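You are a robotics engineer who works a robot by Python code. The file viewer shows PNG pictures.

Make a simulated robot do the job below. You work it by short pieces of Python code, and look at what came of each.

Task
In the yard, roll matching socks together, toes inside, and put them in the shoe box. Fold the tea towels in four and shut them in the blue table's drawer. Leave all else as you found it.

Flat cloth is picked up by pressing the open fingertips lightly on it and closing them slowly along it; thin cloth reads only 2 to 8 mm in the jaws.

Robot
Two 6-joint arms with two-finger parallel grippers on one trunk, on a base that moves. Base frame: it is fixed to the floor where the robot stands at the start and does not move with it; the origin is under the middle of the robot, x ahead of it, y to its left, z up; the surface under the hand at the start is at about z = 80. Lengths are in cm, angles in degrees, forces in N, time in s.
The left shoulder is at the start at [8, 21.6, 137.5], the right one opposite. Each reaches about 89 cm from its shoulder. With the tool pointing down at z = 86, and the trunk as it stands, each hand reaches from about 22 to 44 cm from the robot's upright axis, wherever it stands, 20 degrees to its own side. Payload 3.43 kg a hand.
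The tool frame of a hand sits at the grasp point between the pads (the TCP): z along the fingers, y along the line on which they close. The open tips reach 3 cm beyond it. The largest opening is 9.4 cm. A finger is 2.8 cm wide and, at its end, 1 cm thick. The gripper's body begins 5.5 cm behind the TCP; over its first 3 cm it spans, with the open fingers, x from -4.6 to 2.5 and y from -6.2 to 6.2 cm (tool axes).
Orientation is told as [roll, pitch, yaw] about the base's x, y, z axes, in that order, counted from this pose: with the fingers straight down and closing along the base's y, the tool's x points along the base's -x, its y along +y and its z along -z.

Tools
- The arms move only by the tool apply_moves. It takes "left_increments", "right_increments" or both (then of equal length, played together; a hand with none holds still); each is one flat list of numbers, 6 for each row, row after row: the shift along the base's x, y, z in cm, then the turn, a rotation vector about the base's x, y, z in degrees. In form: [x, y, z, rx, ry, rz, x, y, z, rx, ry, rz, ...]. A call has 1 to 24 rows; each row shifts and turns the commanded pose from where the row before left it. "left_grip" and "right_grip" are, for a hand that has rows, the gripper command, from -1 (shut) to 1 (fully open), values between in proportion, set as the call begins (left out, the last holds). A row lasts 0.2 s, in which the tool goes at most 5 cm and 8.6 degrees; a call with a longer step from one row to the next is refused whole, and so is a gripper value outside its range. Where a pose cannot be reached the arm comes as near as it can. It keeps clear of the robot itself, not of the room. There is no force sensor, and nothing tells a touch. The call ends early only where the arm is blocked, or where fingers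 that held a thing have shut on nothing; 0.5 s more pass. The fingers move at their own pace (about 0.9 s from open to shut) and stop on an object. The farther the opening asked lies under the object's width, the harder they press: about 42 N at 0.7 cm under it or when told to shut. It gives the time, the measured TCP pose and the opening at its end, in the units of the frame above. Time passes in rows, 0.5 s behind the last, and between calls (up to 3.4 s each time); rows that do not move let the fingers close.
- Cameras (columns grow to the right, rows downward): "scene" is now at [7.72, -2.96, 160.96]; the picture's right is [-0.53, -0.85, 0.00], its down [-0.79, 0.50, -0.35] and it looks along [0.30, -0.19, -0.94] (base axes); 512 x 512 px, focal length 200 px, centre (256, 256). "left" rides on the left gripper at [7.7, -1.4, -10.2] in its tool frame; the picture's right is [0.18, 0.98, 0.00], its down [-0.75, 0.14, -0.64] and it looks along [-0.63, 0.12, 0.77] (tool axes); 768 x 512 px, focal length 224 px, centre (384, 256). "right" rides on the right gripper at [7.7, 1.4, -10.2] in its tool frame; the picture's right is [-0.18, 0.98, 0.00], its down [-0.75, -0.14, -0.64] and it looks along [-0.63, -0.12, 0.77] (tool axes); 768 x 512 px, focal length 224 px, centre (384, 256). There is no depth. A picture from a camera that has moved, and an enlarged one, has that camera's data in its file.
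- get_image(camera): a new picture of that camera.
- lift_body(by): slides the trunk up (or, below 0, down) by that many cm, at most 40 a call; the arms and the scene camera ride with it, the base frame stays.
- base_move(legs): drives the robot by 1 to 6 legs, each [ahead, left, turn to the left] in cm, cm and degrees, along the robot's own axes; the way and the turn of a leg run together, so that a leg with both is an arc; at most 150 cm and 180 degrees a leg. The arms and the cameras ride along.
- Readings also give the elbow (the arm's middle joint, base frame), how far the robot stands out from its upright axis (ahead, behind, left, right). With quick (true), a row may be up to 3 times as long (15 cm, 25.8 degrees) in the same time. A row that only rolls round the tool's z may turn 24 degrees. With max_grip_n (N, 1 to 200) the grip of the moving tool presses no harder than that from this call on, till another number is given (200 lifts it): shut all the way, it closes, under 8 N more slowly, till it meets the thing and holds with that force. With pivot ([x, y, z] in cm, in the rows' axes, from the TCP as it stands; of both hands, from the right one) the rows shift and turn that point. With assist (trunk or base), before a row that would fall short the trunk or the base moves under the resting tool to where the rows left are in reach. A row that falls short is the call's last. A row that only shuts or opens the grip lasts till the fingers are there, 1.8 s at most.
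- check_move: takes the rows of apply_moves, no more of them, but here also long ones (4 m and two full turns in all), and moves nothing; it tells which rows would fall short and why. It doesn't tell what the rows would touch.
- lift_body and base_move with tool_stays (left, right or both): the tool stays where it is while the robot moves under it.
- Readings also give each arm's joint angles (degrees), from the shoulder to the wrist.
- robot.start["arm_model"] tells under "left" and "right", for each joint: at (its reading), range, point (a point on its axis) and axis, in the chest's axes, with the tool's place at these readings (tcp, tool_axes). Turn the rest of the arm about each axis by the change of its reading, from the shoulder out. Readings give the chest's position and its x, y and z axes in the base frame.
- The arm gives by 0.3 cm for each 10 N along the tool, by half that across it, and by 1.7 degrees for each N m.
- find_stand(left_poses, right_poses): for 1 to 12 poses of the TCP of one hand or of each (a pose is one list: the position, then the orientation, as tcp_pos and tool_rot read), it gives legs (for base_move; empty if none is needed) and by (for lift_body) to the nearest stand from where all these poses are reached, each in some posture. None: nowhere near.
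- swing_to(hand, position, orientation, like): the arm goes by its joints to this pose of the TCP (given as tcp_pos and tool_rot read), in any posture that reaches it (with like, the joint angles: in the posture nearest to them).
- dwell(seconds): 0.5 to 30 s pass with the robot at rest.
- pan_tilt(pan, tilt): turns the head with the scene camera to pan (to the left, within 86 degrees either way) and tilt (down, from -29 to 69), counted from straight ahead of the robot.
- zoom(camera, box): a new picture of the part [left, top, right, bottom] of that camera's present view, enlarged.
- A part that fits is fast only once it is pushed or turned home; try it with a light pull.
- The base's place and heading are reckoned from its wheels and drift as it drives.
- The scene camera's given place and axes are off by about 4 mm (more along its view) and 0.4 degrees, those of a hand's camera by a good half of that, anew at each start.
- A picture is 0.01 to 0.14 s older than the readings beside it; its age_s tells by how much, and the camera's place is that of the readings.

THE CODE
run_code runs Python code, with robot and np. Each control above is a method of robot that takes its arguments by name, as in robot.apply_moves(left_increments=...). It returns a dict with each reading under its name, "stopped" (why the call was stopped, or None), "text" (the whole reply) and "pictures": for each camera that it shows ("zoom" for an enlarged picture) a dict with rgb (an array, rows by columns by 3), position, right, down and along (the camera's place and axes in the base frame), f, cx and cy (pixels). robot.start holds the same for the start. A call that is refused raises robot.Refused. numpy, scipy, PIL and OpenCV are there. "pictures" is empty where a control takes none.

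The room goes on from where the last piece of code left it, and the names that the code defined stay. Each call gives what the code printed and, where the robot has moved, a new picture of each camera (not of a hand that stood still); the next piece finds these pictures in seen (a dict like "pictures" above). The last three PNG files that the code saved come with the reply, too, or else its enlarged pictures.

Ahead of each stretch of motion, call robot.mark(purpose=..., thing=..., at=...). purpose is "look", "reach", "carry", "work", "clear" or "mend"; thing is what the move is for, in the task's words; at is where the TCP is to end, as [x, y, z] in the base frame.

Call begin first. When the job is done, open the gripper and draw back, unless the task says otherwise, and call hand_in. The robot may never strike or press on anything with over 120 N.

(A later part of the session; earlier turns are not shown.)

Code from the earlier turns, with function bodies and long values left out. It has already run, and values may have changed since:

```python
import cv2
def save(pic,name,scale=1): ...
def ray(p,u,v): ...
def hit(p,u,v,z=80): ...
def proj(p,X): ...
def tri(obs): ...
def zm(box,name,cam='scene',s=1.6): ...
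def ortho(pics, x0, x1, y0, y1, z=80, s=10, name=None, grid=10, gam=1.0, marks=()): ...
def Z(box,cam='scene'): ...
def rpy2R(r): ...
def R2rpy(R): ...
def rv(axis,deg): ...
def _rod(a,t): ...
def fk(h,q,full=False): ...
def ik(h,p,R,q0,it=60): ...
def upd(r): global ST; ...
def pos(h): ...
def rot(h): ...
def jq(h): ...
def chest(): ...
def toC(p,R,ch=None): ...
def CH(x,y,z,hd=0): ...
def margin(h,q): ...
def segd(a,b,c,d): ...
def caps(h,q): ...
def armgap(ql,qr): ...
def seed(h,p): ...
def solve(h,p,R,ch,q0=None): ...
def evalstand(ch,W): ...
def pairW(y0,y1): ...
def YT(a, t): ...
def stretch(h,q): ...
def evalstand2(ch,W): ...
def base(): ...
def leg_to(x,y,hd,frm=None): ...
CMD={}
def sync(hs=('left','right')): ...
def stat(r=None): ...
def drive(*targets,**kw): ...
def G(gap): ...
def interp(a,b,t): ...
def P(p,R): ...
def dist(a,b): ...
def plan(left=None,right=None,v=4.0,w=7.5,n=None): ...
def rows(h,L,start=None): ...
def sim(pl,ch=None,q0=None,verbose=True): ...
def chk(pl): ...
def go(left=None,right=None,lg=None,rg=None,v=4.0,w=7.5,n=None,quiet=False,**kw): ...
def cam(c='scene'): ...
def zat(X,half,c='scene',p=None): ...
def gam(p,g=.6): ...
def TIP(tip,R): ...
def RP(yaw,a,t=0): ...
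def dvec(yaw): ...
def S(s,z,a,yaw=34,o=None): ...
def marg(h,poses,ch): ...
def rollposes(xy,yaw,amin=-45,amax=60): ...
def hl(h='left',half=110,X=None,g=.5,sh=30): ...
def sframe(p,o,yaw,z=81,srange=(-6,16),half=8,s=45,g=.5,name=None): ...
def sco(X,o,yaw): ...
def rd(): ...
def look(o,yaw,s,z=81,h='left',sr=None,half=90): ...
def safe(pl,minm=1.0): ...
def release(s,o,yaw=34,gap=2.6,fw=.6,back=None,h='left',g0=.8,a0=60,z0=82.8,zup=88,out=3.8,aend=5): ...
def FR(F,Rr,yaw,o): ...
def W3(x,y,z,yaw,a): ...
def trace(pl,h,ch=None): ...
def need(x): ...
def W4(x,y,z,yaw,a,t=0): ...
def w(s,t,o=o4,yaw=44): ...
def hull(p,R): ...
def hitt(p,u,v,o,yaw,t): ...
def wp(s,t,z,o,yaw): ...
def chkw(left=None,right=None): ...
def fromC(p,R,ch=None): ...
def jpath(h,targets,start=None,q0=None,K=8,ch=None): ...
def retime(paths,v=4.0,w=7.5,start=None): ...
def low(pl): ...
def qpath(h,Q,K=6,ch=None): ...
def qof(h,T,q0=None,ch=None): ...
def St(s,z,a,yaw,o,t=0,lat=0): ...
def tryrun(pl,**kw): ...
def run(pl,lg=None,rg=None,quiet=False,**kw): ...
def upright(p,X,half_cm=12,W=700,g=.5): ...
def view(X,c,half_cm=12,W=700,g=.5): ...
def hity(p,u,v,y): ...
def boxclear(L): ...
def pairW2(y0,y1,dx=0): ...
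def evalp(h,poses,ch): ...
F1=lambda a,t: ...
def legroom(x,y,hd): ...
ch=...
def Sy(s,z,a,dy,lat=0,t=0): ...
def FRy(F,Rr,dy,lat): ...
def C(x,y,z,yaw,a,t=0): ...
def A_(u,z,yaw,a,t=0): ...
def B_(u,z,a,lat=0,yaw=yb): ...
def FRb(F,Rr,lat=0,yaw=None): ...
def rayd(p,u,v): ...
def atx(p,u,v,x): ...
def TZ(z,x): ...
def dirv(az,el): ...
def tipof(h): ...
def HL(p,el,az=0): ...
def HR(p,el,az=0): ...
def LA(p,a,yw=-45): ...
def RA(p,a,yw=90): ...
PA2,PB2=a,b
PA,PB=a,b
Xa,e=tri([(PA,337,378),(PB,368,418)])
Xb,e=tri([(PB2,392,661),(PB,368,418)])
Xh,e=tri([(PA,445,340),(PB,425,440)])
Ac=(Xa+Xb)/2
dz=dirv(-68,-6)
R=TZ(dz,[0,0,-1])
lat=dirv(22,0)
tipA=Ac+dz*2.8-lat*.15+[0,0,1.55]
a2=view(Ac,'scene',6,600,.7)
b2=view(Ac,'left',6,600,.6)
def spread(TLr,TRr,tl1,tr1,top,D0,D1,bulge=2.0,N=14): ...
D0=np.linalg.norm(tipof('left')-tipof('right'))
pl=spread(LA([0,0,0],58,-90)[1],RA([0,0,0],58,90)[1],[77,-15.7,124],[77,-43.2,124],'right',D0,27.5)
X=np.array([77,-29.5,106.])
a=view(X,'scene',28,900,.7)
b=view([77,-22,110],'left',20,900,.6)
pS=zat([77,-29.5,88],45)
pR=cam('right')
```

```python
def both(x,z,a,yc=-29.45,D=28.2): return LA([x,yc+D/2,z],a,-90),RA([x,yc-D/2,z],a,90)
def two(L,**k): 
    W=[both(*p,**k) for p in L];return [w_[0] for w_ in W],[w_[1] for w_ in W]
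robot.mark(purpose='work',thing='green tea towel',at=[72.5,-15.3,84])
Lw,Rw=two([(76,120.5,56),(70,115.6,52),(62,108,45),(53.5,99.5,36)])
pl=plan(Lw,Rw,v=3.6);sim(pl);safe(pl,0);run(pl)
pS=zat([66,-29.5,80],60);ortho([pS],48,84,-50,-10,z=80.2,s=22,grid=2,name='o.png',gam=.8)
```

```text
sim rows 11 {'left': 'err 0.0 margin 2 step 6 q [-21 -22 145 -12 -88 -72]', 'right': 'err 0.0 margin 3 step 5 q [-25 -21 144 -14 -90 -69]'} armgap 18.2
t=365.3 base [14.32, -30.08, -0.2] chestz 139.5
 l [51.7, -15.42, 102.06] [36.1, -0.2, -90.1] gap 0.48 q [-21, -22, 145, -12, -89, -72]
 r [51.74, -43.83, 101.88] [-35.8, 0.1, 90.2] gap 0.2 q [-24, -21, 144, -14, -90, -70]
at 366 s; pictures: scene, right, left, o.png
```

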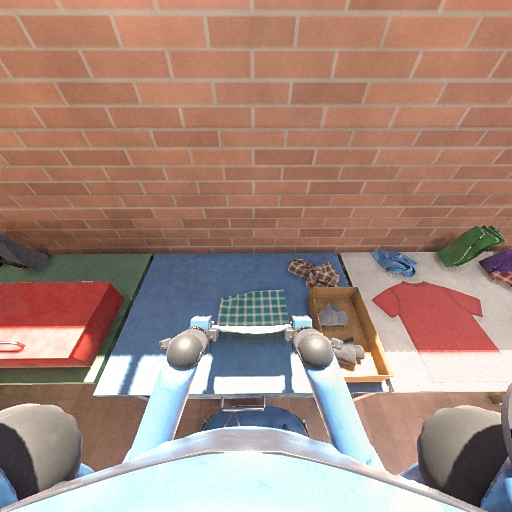

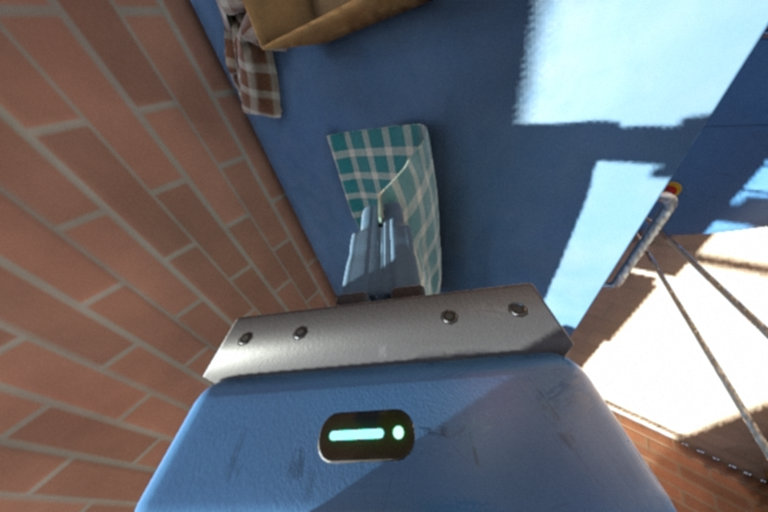

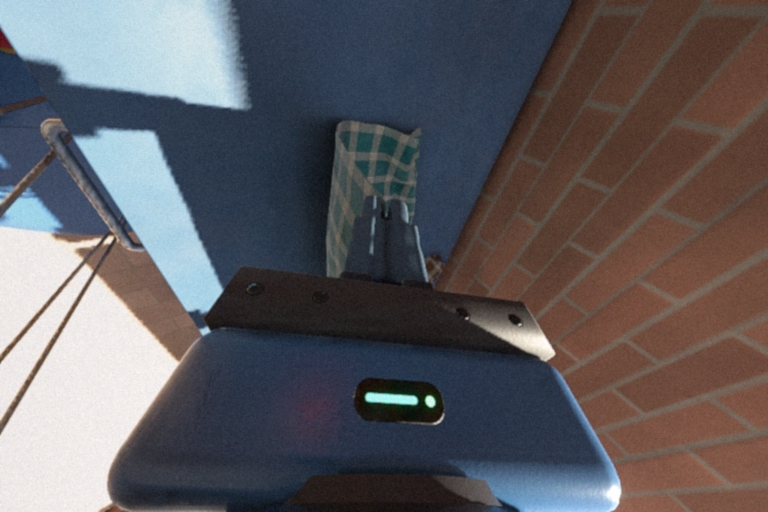

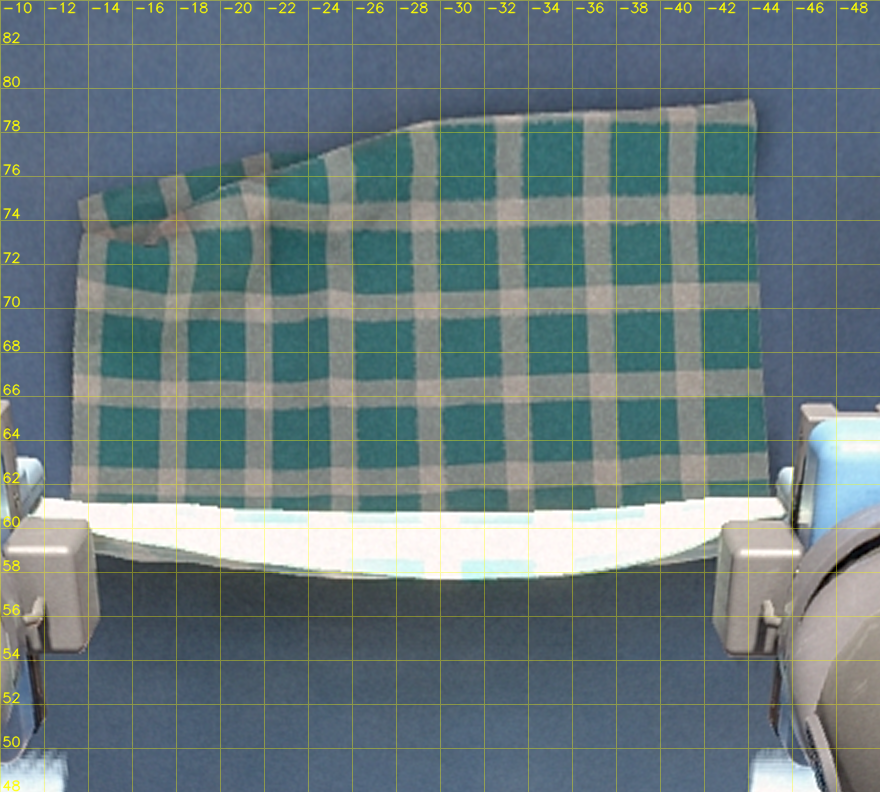

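```python
drive((4.3,-30.08,-0.2))
Lw,Rw=two([(36,90.5,22),(30.5,86.5,14)],yc=(tipof('left')[1]+tipof('right')[1])/2)
pl=plan(Lw,Rw,v=3.6);sim(pl);r=chk(pl)
```

```text
t=367.6 base [4.26, -29.96, -0.3] chestz 139.5
 l [41.64, -15.39, 102.08] [36.2, -0.2, -90.1] gap 0.48 q [-21, -22, 145, -12, -88, -72]
 r [41.62, -43.81, 101.95] [-35.9, 0.1, 90.1] gap 0.2 q [-24, -21, 144, -14, -90, -70]
sim rows 6 {'left': 'err 0.0 margin 4 step 3 q [-29 -35 134  -7 -87 -61]', 'right': 'err 0.0 margin 4 step 3 q [-32 -34 134  -7 -88 -59]'} armgap 18.2
check: every row is in reach
at 368 s; pictures: scene, right, left
```

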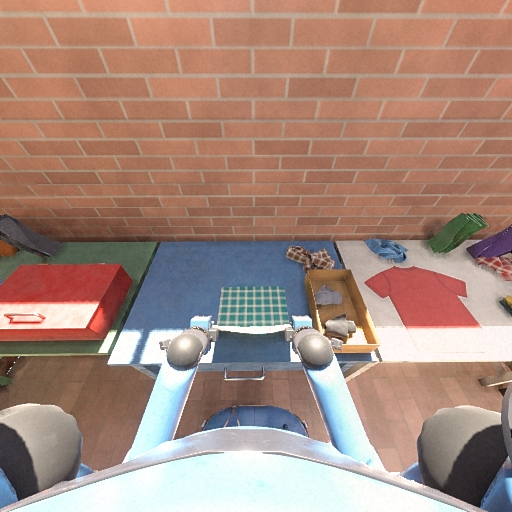

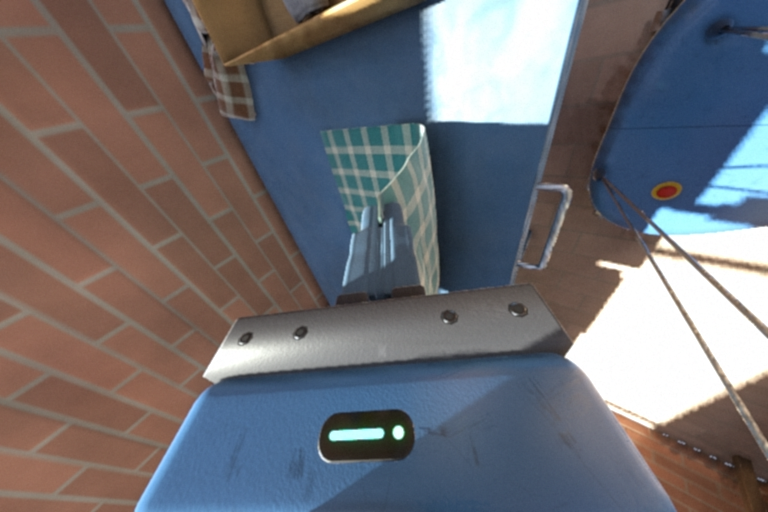

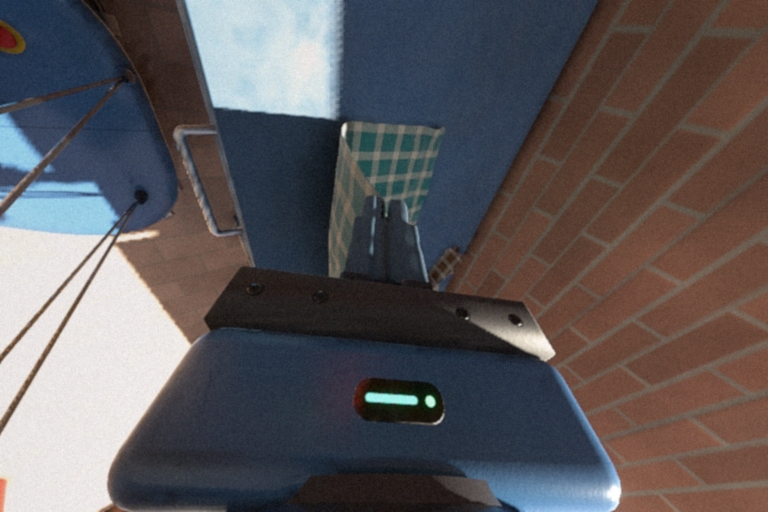

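```python
pL=cam('left');pR=cam('right');pS=zat([60,-29.5,80],55)
o1=ortho([pS],44,78,-50,-10,z=80.2,s=20,grid=2,gam=.8)
zl=zat([70,-14,80.2],35,'left');zr=zat([70,-45,80.2],35,'right')
o2=ortho([zl],61,78,-22,-5,z=80.2,s=20,grid=2,gam=.6);o3=ortho([zr],61,78,-53,-36,z=80.2,s=20,grid=2,gam=.6)
save(np.hstack([o1,np.vstack([o2,o3])]),'o.png')
hL=view([33,-25,73],'left',14,800,.6);hR=view([33,-25,73],'right',14,800,.6);hS=view([33,-25,73],'scene',14,800,.7)
save(np.hstack([hL['rgb'],hS['rgb'],hR['rgb']])[:, :],'o2.png')
```

```text
at 369 s; pictures: o.png
```

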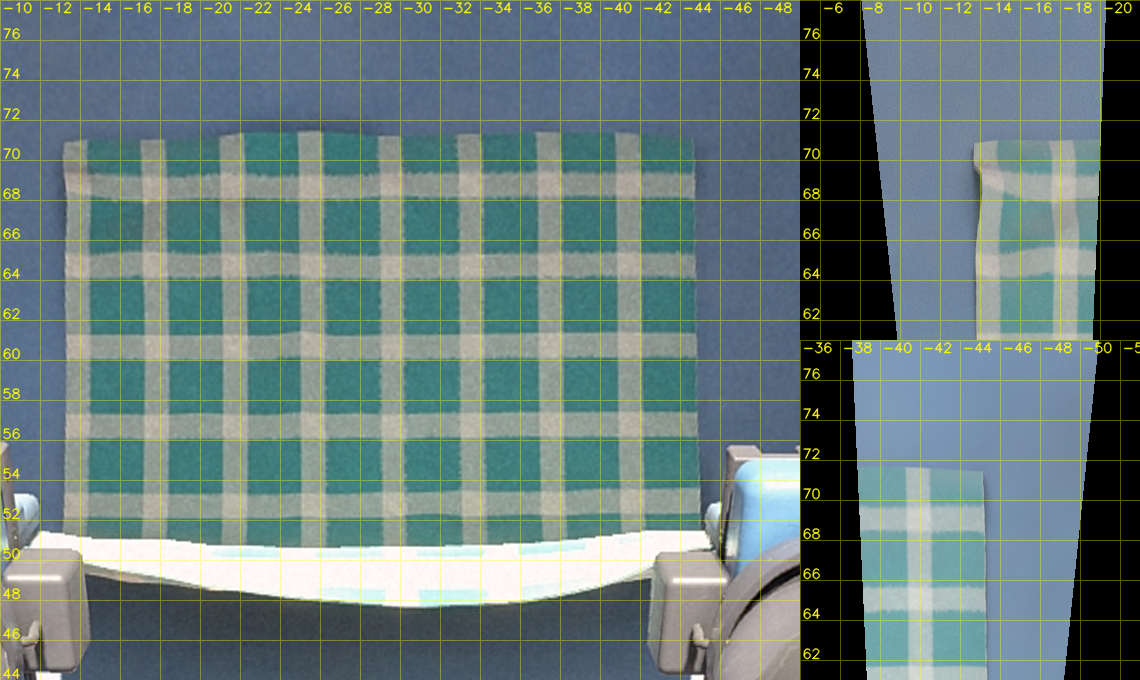

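```python
drive((14.3,-29.9,0))
yc=-28.95
Lw,Rw=two([(60,95,18),(65.5,88.5,-4),(68.3,83.2,-20)],yc=yc,D=28.3)
pl=plan(Lw,Rw,v=3.4);sim(pl);safe(pl,0);run(pl)
pS=zat([60,-29.5,80],55);o1=ortho([pS],44,78,-50,-10,z=80.3,s=20,grid=2,gam=.8)
a=view([69,-15,81.5],'left',6,680,.6);b=view([69,-43,81.5],'right',6,680,.6)
save(o1,'o.png');save(np.hstack([a['rgb'],b['rgb']]),'o2.png')
```

```text
t=369.8 base [14.35, -30.02, 0.3] chestz 139.5
 l [52.12, -15.21, 101.92] [35.9, -0.2, -89.8] gap 0.48 q [-21, -22, 145, -12, -89, -72]
 r [52.25, -43.63, 101.78] [-35.6, 0.1, 90.4] gap 0.2 q [-24, -21, 144, -14, -90, -70]
sim rows 9 {'left': 'err 0.0 margin 3 step 15 q [  -7   32   55    2 -107  -83]', 'right': 'err 0.0 margin 3 step 15 q [  -9   33   54    3 -106  -81]'} armgap 18.3
t=372.5 base [14.36, -30.02, 0.3] chestz 139.5
 l [69.07, -14.8, 86.16] [-19.8, 0.1, -90.2] gap 0.2 q [-7, 32, 55, 2, -107, -83]
 r [69.06, -43.05, 86.13] [19.9, -0.1, 90.1] gap 0.2 q [-9, 33, 54, 3, -106, -81]
at 373 s; pictures: scene, right, left, o.png, o2.png
```

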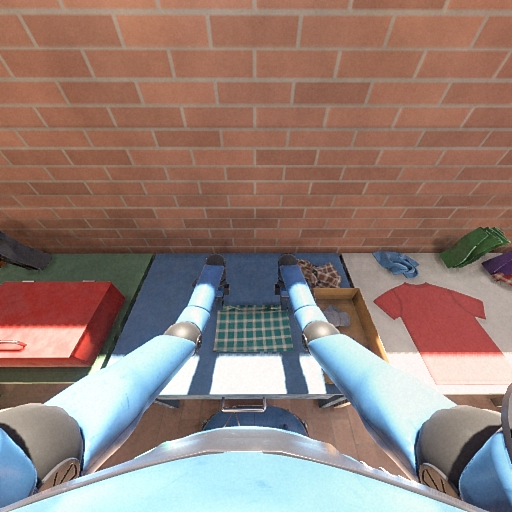

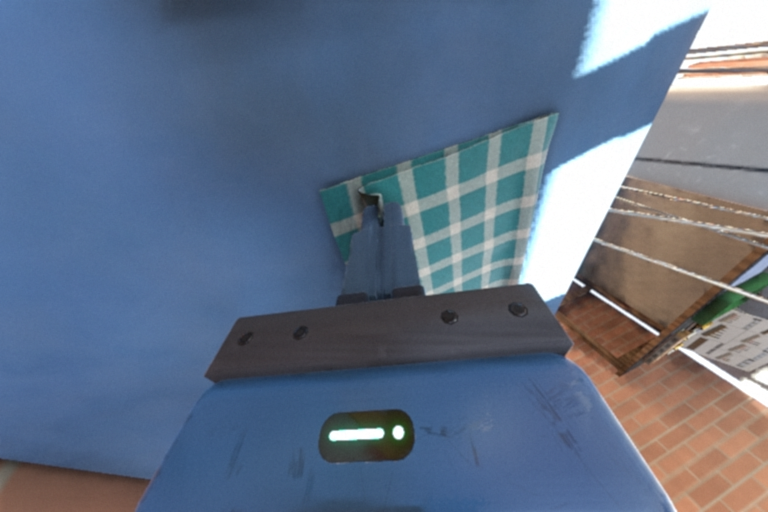

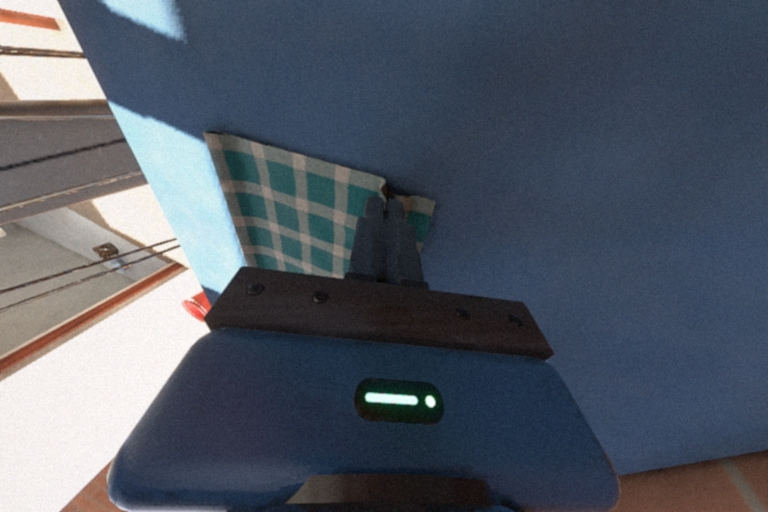

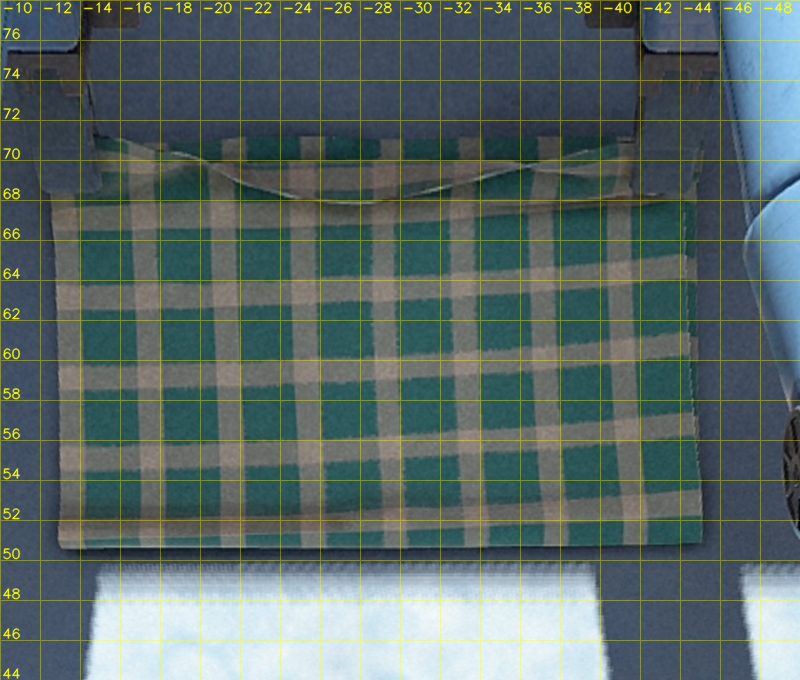

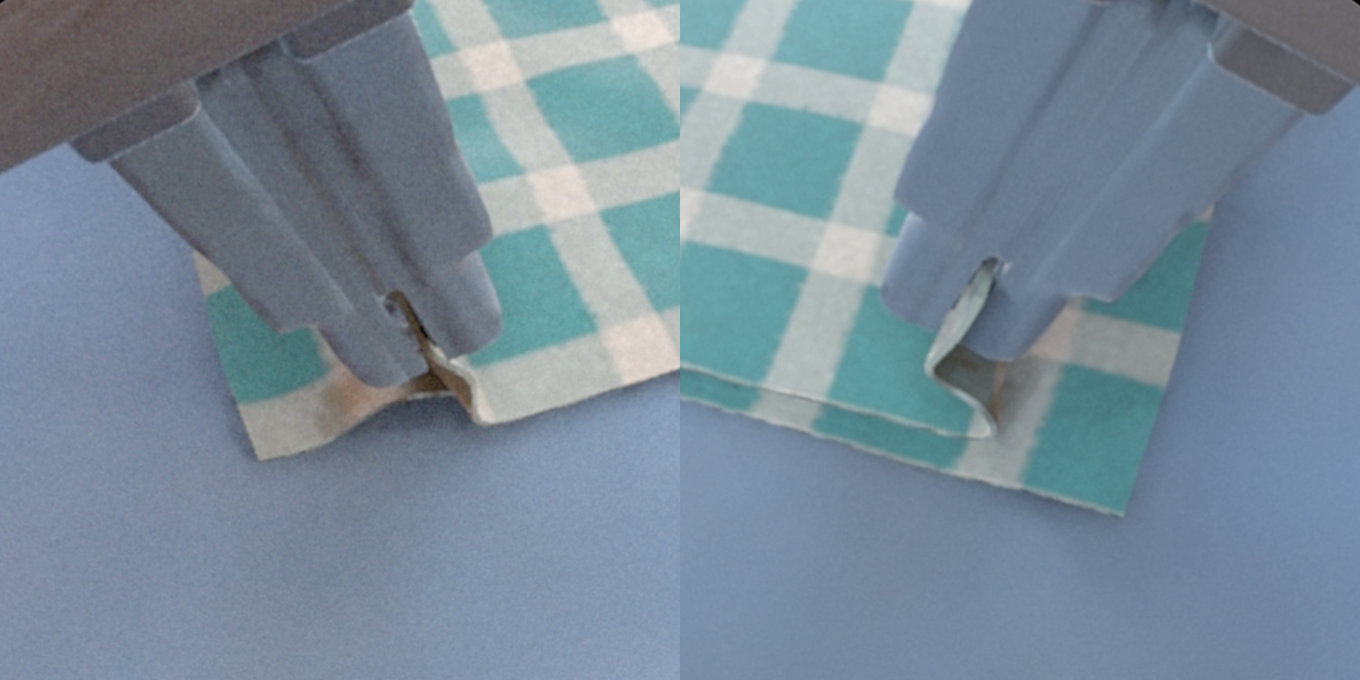

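```python
def two2(L,yl,yr,dxr=0):
    return [LA([x,yl,z],a,-90) for x,z,a in L],[RA([x+dxr,yr,z],a,90) for x,z,a in L]
L_=[(64,90,-2),(56,98,16),(50.0,100.6,21),(53.5,96.5,16),(61,89,0),(67.6,82.6,-20),(68.9,81.5,-24)]
Lw,Rw=two2(L_,-15.0,-43.5,-.3)
pl=plan(Lw,Rw,v=4);sim(pl);chk(pl)
```

```text
sim rows 17 {'left': 'err 0.4 margin 0 step 21 q [ -7  41  34   3 -99 -84]', 'right': 'err 0.1 margin 0 step 21 q [ -8  41  34   3 -99 -82]'} armgap 18.4
check: left hand would fall short: row 8 (row 8: joint 3, 5 at its end (1 is at the shoulder); short by 0.9 cm and 1.0 degrees; another posture of the arm reaches the last pose; with assist the robot looks for a place from which the rows are in reach)
right hand would fall short: row 8 (row 8: joint 3, 5 at its end (1 is at the shoulder); short by 0.6 cm and 0.0 degrees; another posture of the arm reaches the last pose; with assist the robot looks for a place from which the rows are in reach)
at 373 s; pictures: scene
```

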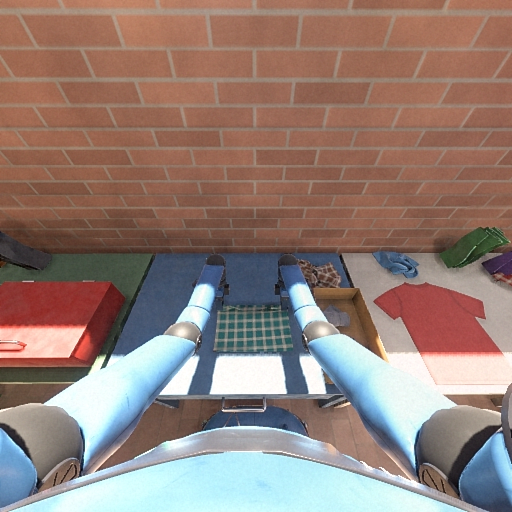

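```python
L_=[(64,90,-2),(56,97.5,17),(50.3,99.0,22),(53.5,95.3,16),(61,88.3,0),(67.6,82.6,-20),(68.7,81.6,-23)]
Lw,Rw=two2(L_,-15.0,-43.5,-.3)
pl=plan(Lw,Rw,v=4);sim(pl);safe(pl,0);run(pl)
pS=zat([60,-29.5,80],55);o1=ortho([pS],44,78,-50,-10,z=80.3,s=20,grid=2,gam=.8)
a=view([69,-15,81.5],'left',6,680,.6);b=view([69,-43,81.5],'right',6,680,.6)
save(o1,'o.png');save(np.hstack([a['rgb'],b['rgb']]),'o2.png')
```

```text
sim rows 17 {'left': 'err 0.0 margin 1 step 21 q [  -7   39   39    3 -101  -83]', 'right': 'err 0.0 margin 1 step 21 q [  -8   39   39    3 -101  -82]'} armgap 18.4
t=377.6 base [14.35, -30.02, 0.3] chestz 139.5
 l [69.69, -15.01, 84.46] [-22.7, -0.1, -90.1] gap 0.2 q [-7, 38, 42, 3, -102, -83]
 r [69.27, -43.45, 84.53] [22.6, -0.1, 89.9] gap 0.2 q [-8, 37, 43, 4, -102, -81]
at 378 s; pictures: scene, right, left, o.png, o2.png
```

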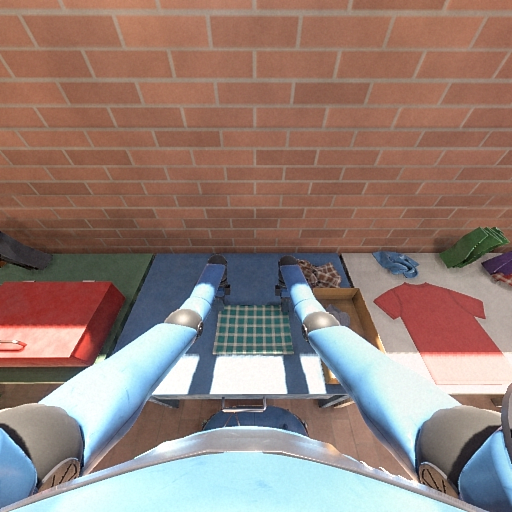

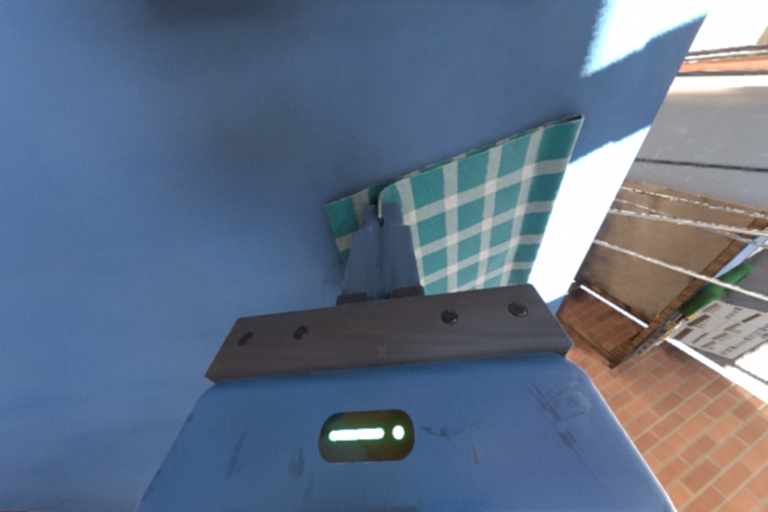

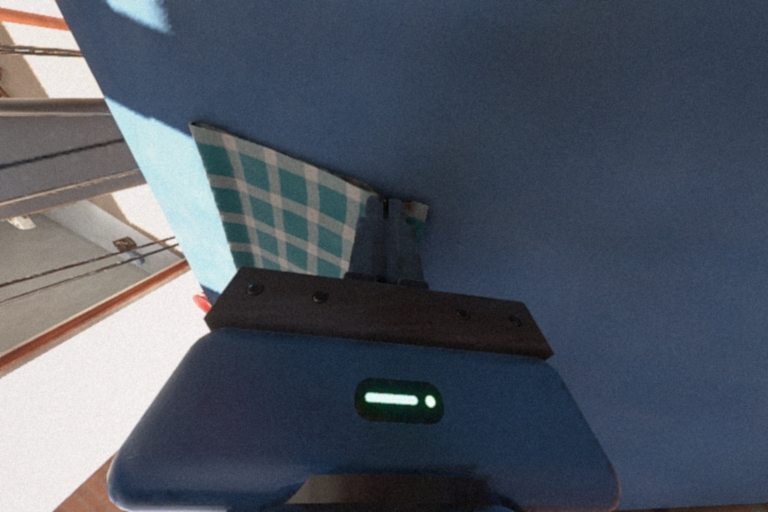

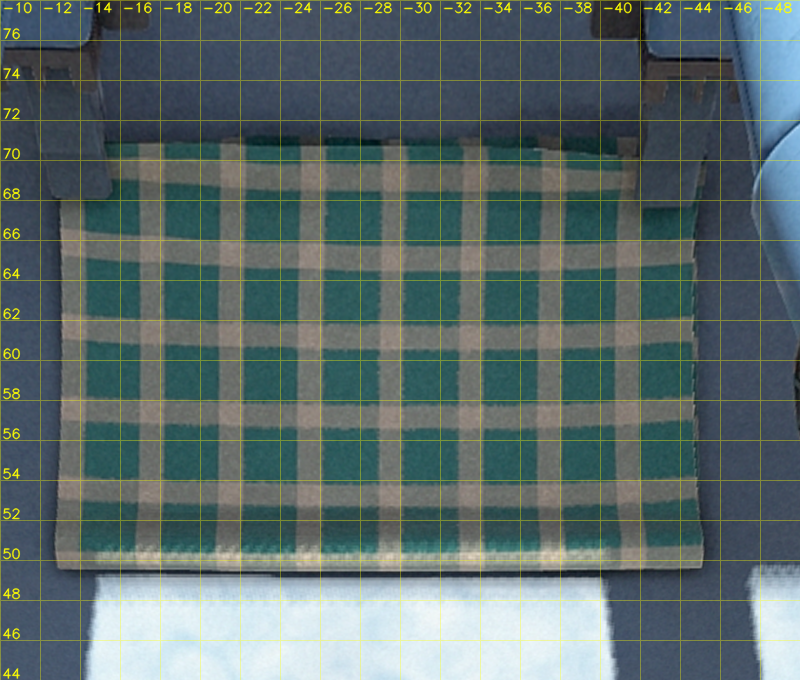

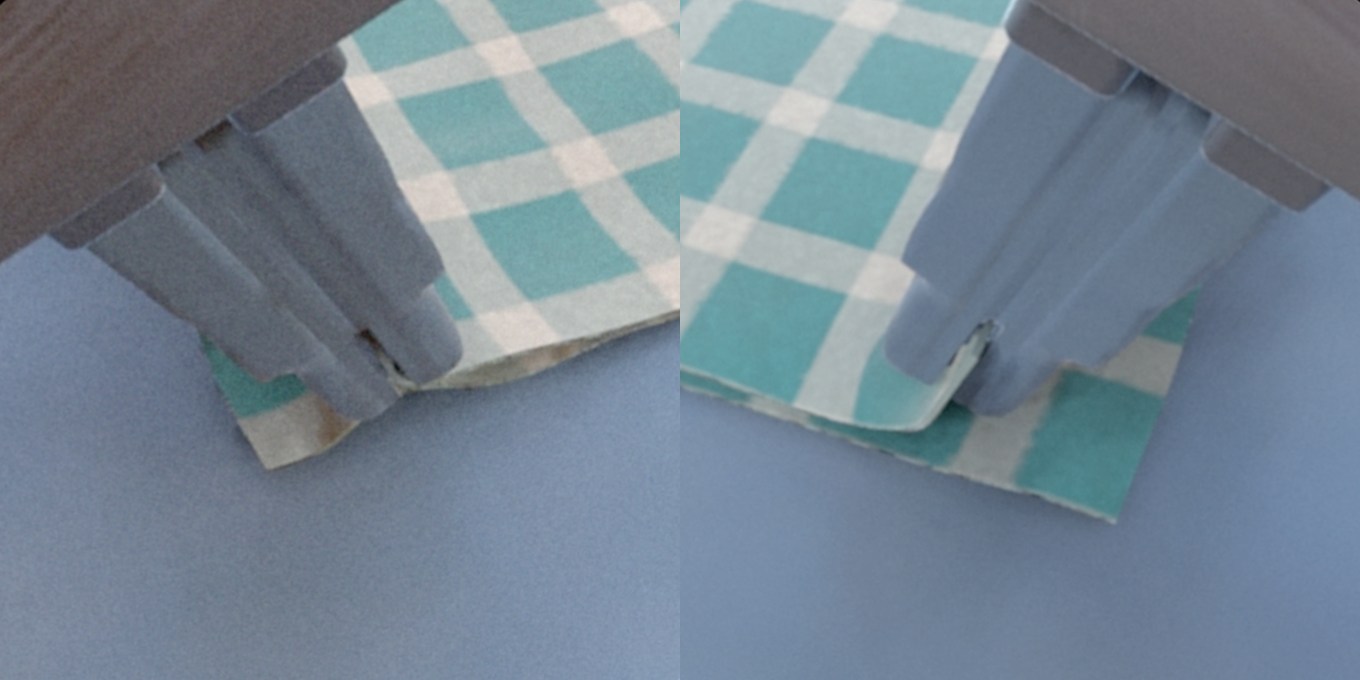

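```python
robot.mark(purpose='clear',thing='green tea towel',at=[71,-15,90])
Lw,Rw=two2([(68.9,81.7,-22)],-15.0,-43.5,-.3);go(Lw,Rw,lg=1.4,rg=1.4,n=[1],quiet=True)
Lw,Rw=two2([(71.6,81.8,-13),(72,85.5,-3)],-14.6,-43.9,-.3)
pl=plan(Lw,Rw,v=2.5);safe(pl,0);run(pl)
pS=zat([60,-29.5,80],55);o1=ortho([pS],44,78,-50,-10,z=80.3,s=20,grid=2,gam=.8,name='o.png')
save(np.hstack([cv2.resize(x['rgb'],(600,600)) for x in(hL,hS,hR)]),'o2.png')
```

```text
t=380.3 base [14.34, -30.02, 0.3] chestz 139.5
 l [71.83, -14.63, 88.74] [-2.9, -0.1, -90.1] gap 1.39 q [-7, 25, 73, 0, -101, -83]
 r [71.52, -43.89, 88.73] [2.7, -0.2, 89.9] gap 1.39 q [-9, 25, 73, 1, -101, -81]
at 380 s; pictures: scene, right, left, o.png, o2.png
```

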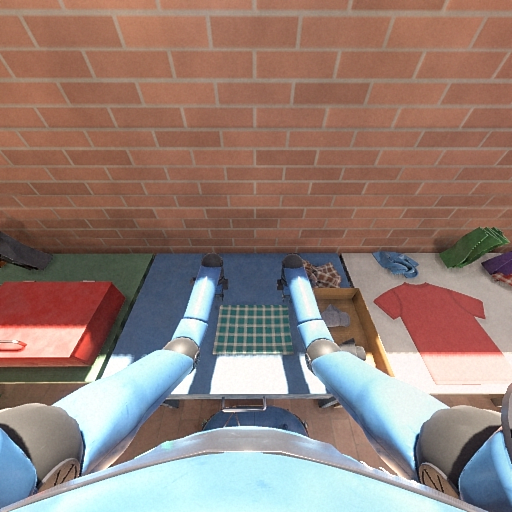

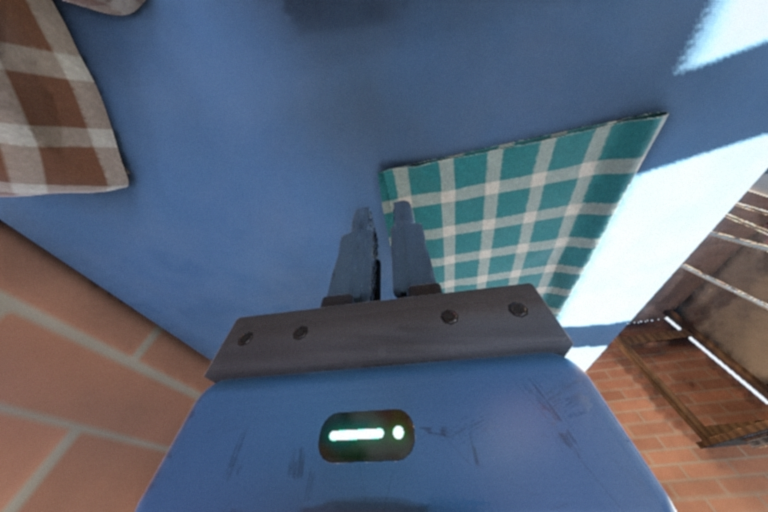

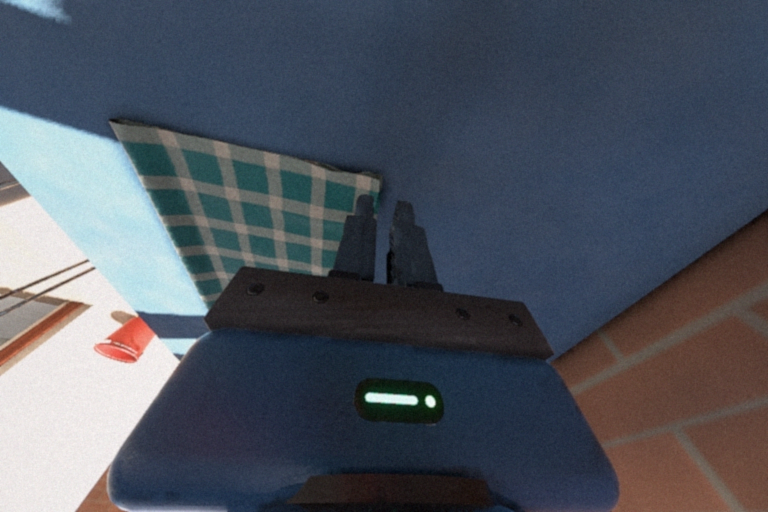

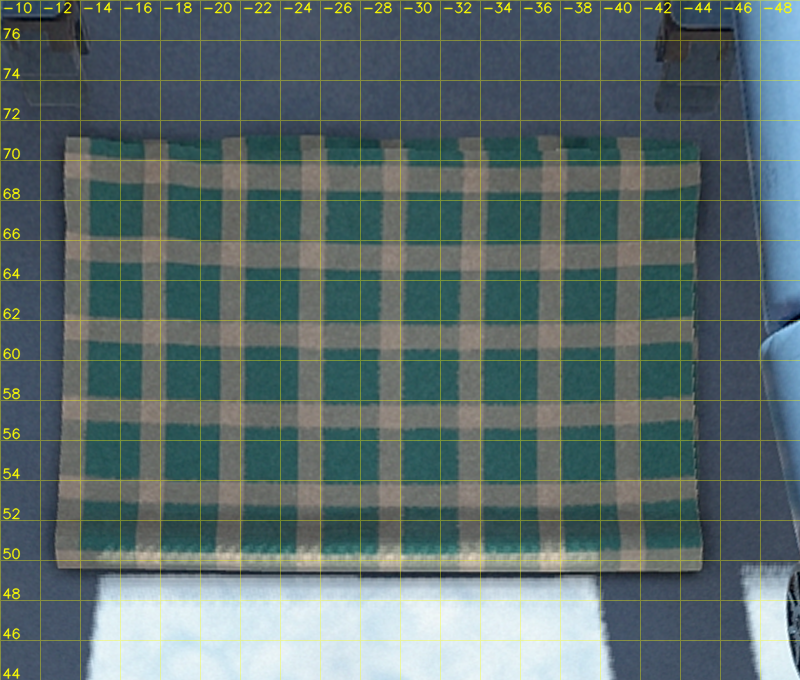

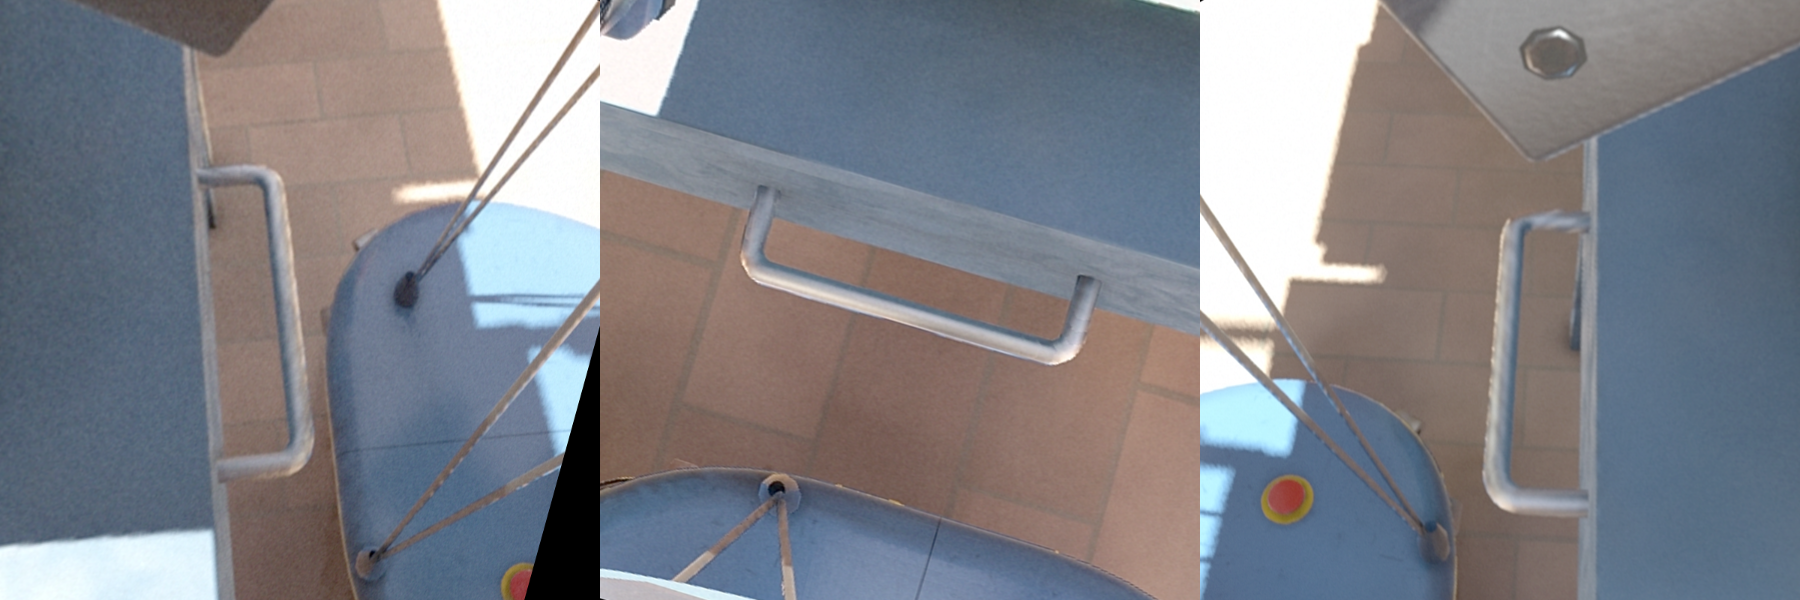

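```python
k=800/600
for nm,a_,b_,c_ in(('bend L',(298,462),(155,267),(315,228)),('bend R',(272,178),(463,352),(300,497)),('root L',(220,470),(165,190),(385,222))):
    print(nm,tri([(hL,a_[0]*k,a_[1]*k),(hS,b_[0]*k,b_[1]*k),(hR,c_[0]*k,c_[1]*k)]))
```

```text
bend L (array([ 33.42583206, -17.9197803 ,  70.00394526]), [0.42, 0.38, 0.11])
bend R (array([ 33.50242689, -33.42130343,  70.25947642]), [0.29, 0.44, 0.21])
root L (array([ 37.06943043, -17.58643728,  70.60418619]), [0.47, 0.56, 0.2])
at 380 s; pictures: none, as the robot has not moved
```

```python
def NP(x,y,z,lean=25,a=0): return TIP([x,y,z+1.4*np.sin(np.radians(abs(lean)))],rv([1,0,0],a)@YT(0,lean))
def FP(x,y,z,lean=0,a=0,flip=False): return TIP([x,y,z+1.4*np.sin(np.radians(abs(lean)))],rv([1,0,0],a)@(YT(180,lean) if flip else YT(0,-lean)))
def pairpose(near,x,y,z,ln,lf,flip,a=0,dx=13.8):
    n=NP(x,y,z,ln,a);f=FP(x+dx,y,z,lf,a,flip);return (n,f) if near=='left' else (f,n)
def evalpair(ch,seq):
    g=99;m=99;j1=0
    for Tl,Tr in seq:
        qs={}
        for h,T in(('left',Tl),('right',Tr)):
            best=None
            for j6 in(0,150,-150):
                q0=np.array([-20,10,100,0,-100,j6],float);q,e=ik(h,*toC(*T,ch),q0,40)
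                if e<.1: best=q;break
            if best is None: return None
            qs[h]=best;m=min(m,margin(h,best)[[1,2,3,4,5]].min());j1=min(j1,best[0])
        g=min(g,armgap(qs['left'],qs['right']))
    return round(float(g),1),round(float(m)),round(float(j1))
for near in('left','right'):
  for st in((14.35,-30,139.5,.3),(14,-33,139.5,-15),(14,-33,139.5,15),(6,-35,139.5,0)):
    for ln,lf,flip in((25,0,False),(35,0,False),(25,10,True),(15,15,True)):
        seq=[pairpose(near,53.5,-29,80.15,ln,lf,flip),pairpose(near,52,-50,96,ln,lf,flip),pairpose(near,50,-31,82,ln,lf,flip)]
        print(near,st,ln,lf,flip,evalpair(CH(*st),seq[:1]),evalpair(CH(*st),seq))
```

```text
left (14.35, -30, 139.5, 0.3) 25 0 False (1.8, 26, -44) None
left (14.35, -30, 139.5, 0.3) 35 0 False (4.2, 26, -49) None
left (14.35, -30, 139.5, 0.3) 25 10 True (4.0, 17, -44) None
left (14.35, -30, 139.5, 0.3) 15 15 True (3.2, 15, -40) None
left (14, -33, 139.5, -15) 25 0 False (3.7, 23, -43) None
left (14, -33, 139.5, -15) 35 0 False (5.3, 23, -43) None
left (14, -33, 139.5, -15) 25 10 True None None
left (14, -33, 139.5, -15) 15 15 True None None
left (14, -33, 139.5, 15) 25 0 False (2.3, 22, -50) None
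left (14, -33, 139.5, 15) 35 0 False (4.6, 22, -53) None
left (14, -33, 139.5, 15) 25 10 True (3.8, 17, -50) None
left (14, -33, 139.5, 15) 15 15 True (2.5, 15, -46) None
left (6, -35, 139.5, 0) 25 0 False None None
left (6, -35, 139.5, 0) 35 0 False None None
left (6, -35, 139.5, 0) 25 10 True None None
left (6, -35, 139.5, 0) 15 15 True None None
right (14.35, -30, 139.5, 0.3) 25 0 False (1.1, 26, -47) (1.1, 5, -49)
right (14.35, -30, 139.5, 0.3) 35 0 False (3.3, 26, -52) (3.3, 3, -55)
right (14.35, -30, 139.5, 0.3) 25 10 True (3.1, 15, -47) (3.1, 5, -49)
right (14.35, -30, 139.5, 0.3) 15 15 True (2.3, 14, -42) (1.9, 4, -43)
right (14, -33, 139.5, -15) 25 0 False (-1.1, 20, -59) (-1.1, 2, -61)
right (14, -33, 139.5, -15) 35 0 False (0.7, 20, -63) (0.7, 2, -66)
right (14, -33, 139.5, -15) 25 10 True (-0.1, 11, -59) None
right (14, -33, 139.5, -15) 15 15 True (-1.3, 10, -56) None
right (14, -33, 139.5, 15) 25 0 False (1.2, 33, -39) None
right (14, -33, 139.5, 15) 35 0 False (3.9, 33, -46) None
right (14, -33, 139.5, 15) 25 10 True None None
right (14, -33, 139.5, 15) 15 15 True None None
right (6, -35, 139.5, 0) 25 0 False (0.8, 35, -43) (-0.4, 15, -44)
right (6, -35, 139.5, 0) 35 0 False (3.6, 35, -47) (1.7, 15, -49)
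right (6, -35, 139.5, 0) 25 10 True None None
right (6, -35, 139.5, 0) 15 15 True None None
at 380 s; pictures: none, as the robot has not moved
```

```python
def P2(y,z,a=0,x=52.7,dx=15.4,ln=27,lf=10): return pairpose('right',x,y,z,ln,lf,True,a,dx)
ym=-28.95
Tl,Tr=P2(ym,83.5)
def rollpath(h,T,mid,sgn,K=8):
    """joint path to T through mid, with the last joint turning the given way"""
    q0=jq(h);qa=q0.copy();qa[5]+=sgn*45;q1,e1=ik(h,*toC(*mid),qa,80);qb=q1.copy();qb[5]+=sgn*45;q2,e2=ik(h,*toC(*T),qb,80)
    print(h,round(e1,2),round(e2,2),q1.round(),q2.round());L=qpath(h,[q0,q1,q2],K);L[-1]=P(*T);return L
Lp=rollpath('left',Tl,TIP([70.5,-22,87],YT(-135,5)),-1)
Rp=rollpath('right',Tr,TIP([59,-40,87],YT(45,12)),1)
pl=retime({'left':Lp,'right':Rp},v=4,w=8.4);sim(pl);chk(pl);print(low(pl))
print(evalpair(chest(),[P2(ym,80.15),P2(-27,95.5),P2(-39,86.5),P2(-45,81.3,8)]))
```

```text
left 0.0 0.0 [ -14.   26.   74.    4. -103. -120.] [ -22.   31.   59.    4.  -99. -157.]
right 0.0 0.0 [-14.  -1. 110.   6. -98. -30.] [-49.  -9. 109. -20. -82.  49.]
sim rows 12 {'left': 'err 0.0 margin 12 step 6 q [ -22   31   59    4  -99 -157]', 'right': 'err 0.0 margin 14 step 13 q [-49  -9 109 -20 -82  49]'} armgap 2.3
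check: every row is in reach
{'left': (np.float64(91.7), np.float64(83.7)), 'right': (np.float64(90.6), np.float64(84.1))}
None
at 380 s; pictures: scene
```

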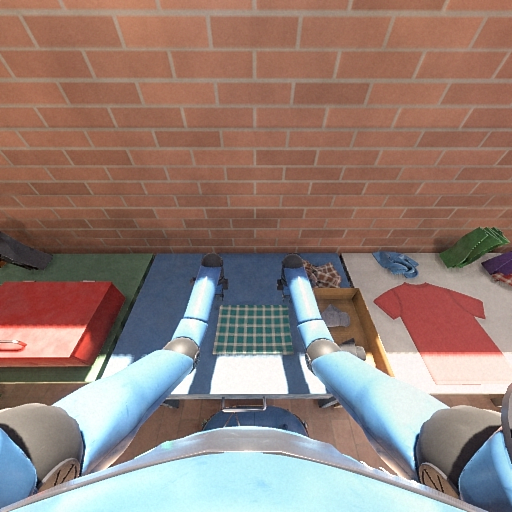

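```python
def gapinfo(ql,qr):
    L=[(segd(a,b,c,d)-r1-r2,i,j) for i,(a,b,r1) in enumerate(caps('left',ql)) for j,(c,d,r2) in enumerate(caps('right',qr))];L.sort();return [(round(float(g),1),i,j) for g,i,j in L[:2]]
for args in((ym,80.15,0,52.7,15.4,27,10),(-27,95.5,0,52.7,15.4,27,10),(-27,95.5,0,52.7,15.4,32,0),(-27,95.5,0,52.7,15.4,36,-5),(-39,86.5,0,52,15.4,27,5),(-45,81.3,8,51,15.4,27,10),(-45,81.3,0,51,15.4,27,3),(-45,81.3,0,49,15.4,22,8)):
    Tl_,Tr_=P2(*args);ql,e1=ik('left',*toC(*Tl_),np.array([-22,31,59,4,-99,-157.]),80);qr,e2=ik('right',*toC(*Tr_),np.array([-49,-9,109,-20,-82,49.]),80)
    print(args,round(e1,1),round(e2,1),ql.round(),qr.round(),gapinfo(ql,qr))
```

```text
(-28.95, 80.15, 0, 52.7, 15.4, 27, 10) 0.0 0.0 [ -22.   33.   50.    4.  -92. -158.] [-49.  -9. 103. -21. -77.  51.] [(4.1, 0, 2), (4.3, 0, 1)]
(-27, 95.5, 0, 52.7, 15.4, 27, 10) 3.0 0.0 [ -20.   32.   80.    4. -115. -158.] [ -51.   -2.  124.  -21. -104.   43.] [(-0.2, 1, 2), (-0.1, 0, 2)]
(-27, 95.5, 0, 52.7, 15.4, 32, 0) 0.4 0.0 [ -22.   26.   90.   -0. -115. -158.] [ -54.   -4.  125.  -26. -100.   45.] [(-0.7, 1, 2), (-0.5, 1, 3)]
(-27, 95.5, 0, 52.7, 15.4, 36, -5) 0.0 0.0 [ -23.   23.   95.   -2. -113. -158.] [-56.  -6. 125. -29. -96.  47.] [(-0.7, 1, 2), (-0.5, 1, 3)]
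(-39, 86.5, 0, 52, 15.4, 27, 5) 0.0 0.0 [ -33.   36.   57.    3.  -97. -147.] [-34. -20. 124. -15. -81.  33.] [(5.9, 1, 2), (6.1, 1, 1)]
(-45, 81.3, 8, 51, 15.4, 27, 10) 2.8 0.0 [ -40.   60.    2.    0.  -73. -140.] [-12. -28. 119.   2. -63.  13.] [(9.7, 2, 2), (10.2, 5, 5)]
(-45, 81.3, 0, 51, 15.4, 27, 3) 0.0 0.0 [ -39.   45.   29.    2.  -77. -142.] [-20. -26. 118. -10. -67.  22.] [(10.0, 1, 2), (10.2, 1, 1)]
(-45, 81.3, 0, 49, 15.4, 22, 8) 0.0 0.0 [ -39.   46.   29.    5.  -81. -142.] [-20. -27. 120.  -8. -73.  21.] [(9.8, 1, 2), (10.0, 1, 1)]
at 380 s; pictures: none, as the robot has not moved
```

```python
import inspect
stat()
```

```text
t=380.3 base [14.34, -30.02, 0.3] chestz 139.5
 l [71.83, -14.63, 88.74] [-2.9, -0.1, -90.1] gap 1.39 q [-7, 25, 73, 0, -101, -83]
 r [71.52, -43.89, 88.73] [2.7, -0.2, 89.9] gap 1.39 q [-9, 25, 73, 1, -101, -81]
at 380 s; pictures: none, as the robot has not moved
```

```python
r=robot.get_image(camera='scene');p=r['pictures']['scene']
from PIL import Image
Image.fromarray(p['rgb']).resize((1024,1024),Image.LANCZOS).save('s.png')
```

```text
at 380 s; pictures: s.png
```

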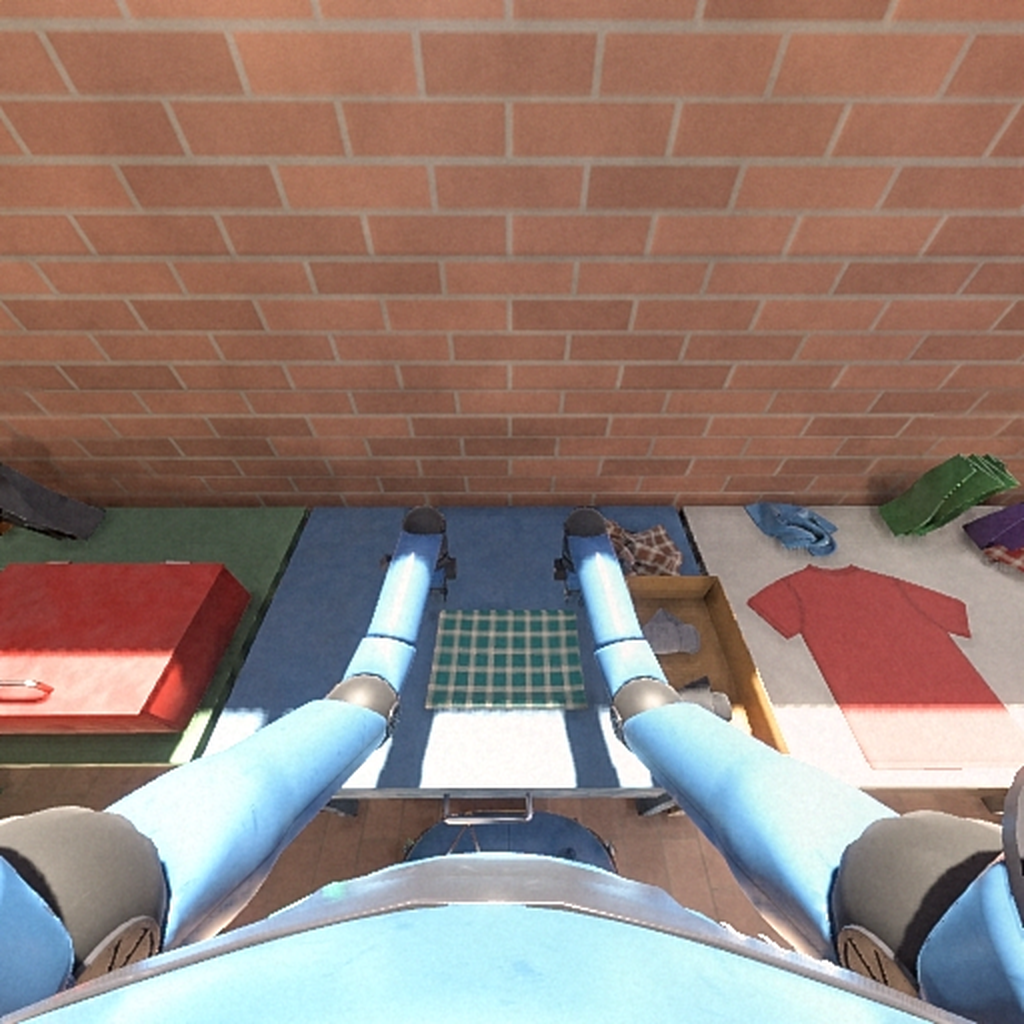

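```python
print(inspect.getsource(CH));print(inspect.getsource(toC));print(ym)
ch=CH()
for x in(52.7,56):
  for ln in(27,35):
    for lf in(-8,0,8):
      for a in(-12,0,12):
        print(x,ln,lf,a,evalpair(ch,[P2(-27,94.5,a,x,15.4,ln,lf)]),end=' | ')
      print()
```

```text
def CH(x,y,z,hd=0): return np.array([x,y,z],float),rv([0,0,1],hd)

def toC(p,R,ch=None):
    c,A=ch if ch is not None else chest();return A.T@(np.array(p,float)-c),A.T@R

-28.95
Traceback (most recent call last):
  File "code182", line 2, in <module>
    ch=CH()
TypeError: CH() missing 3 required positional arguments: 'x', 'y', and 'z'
at 380 s; pictures: none, as the robot has not moved
```

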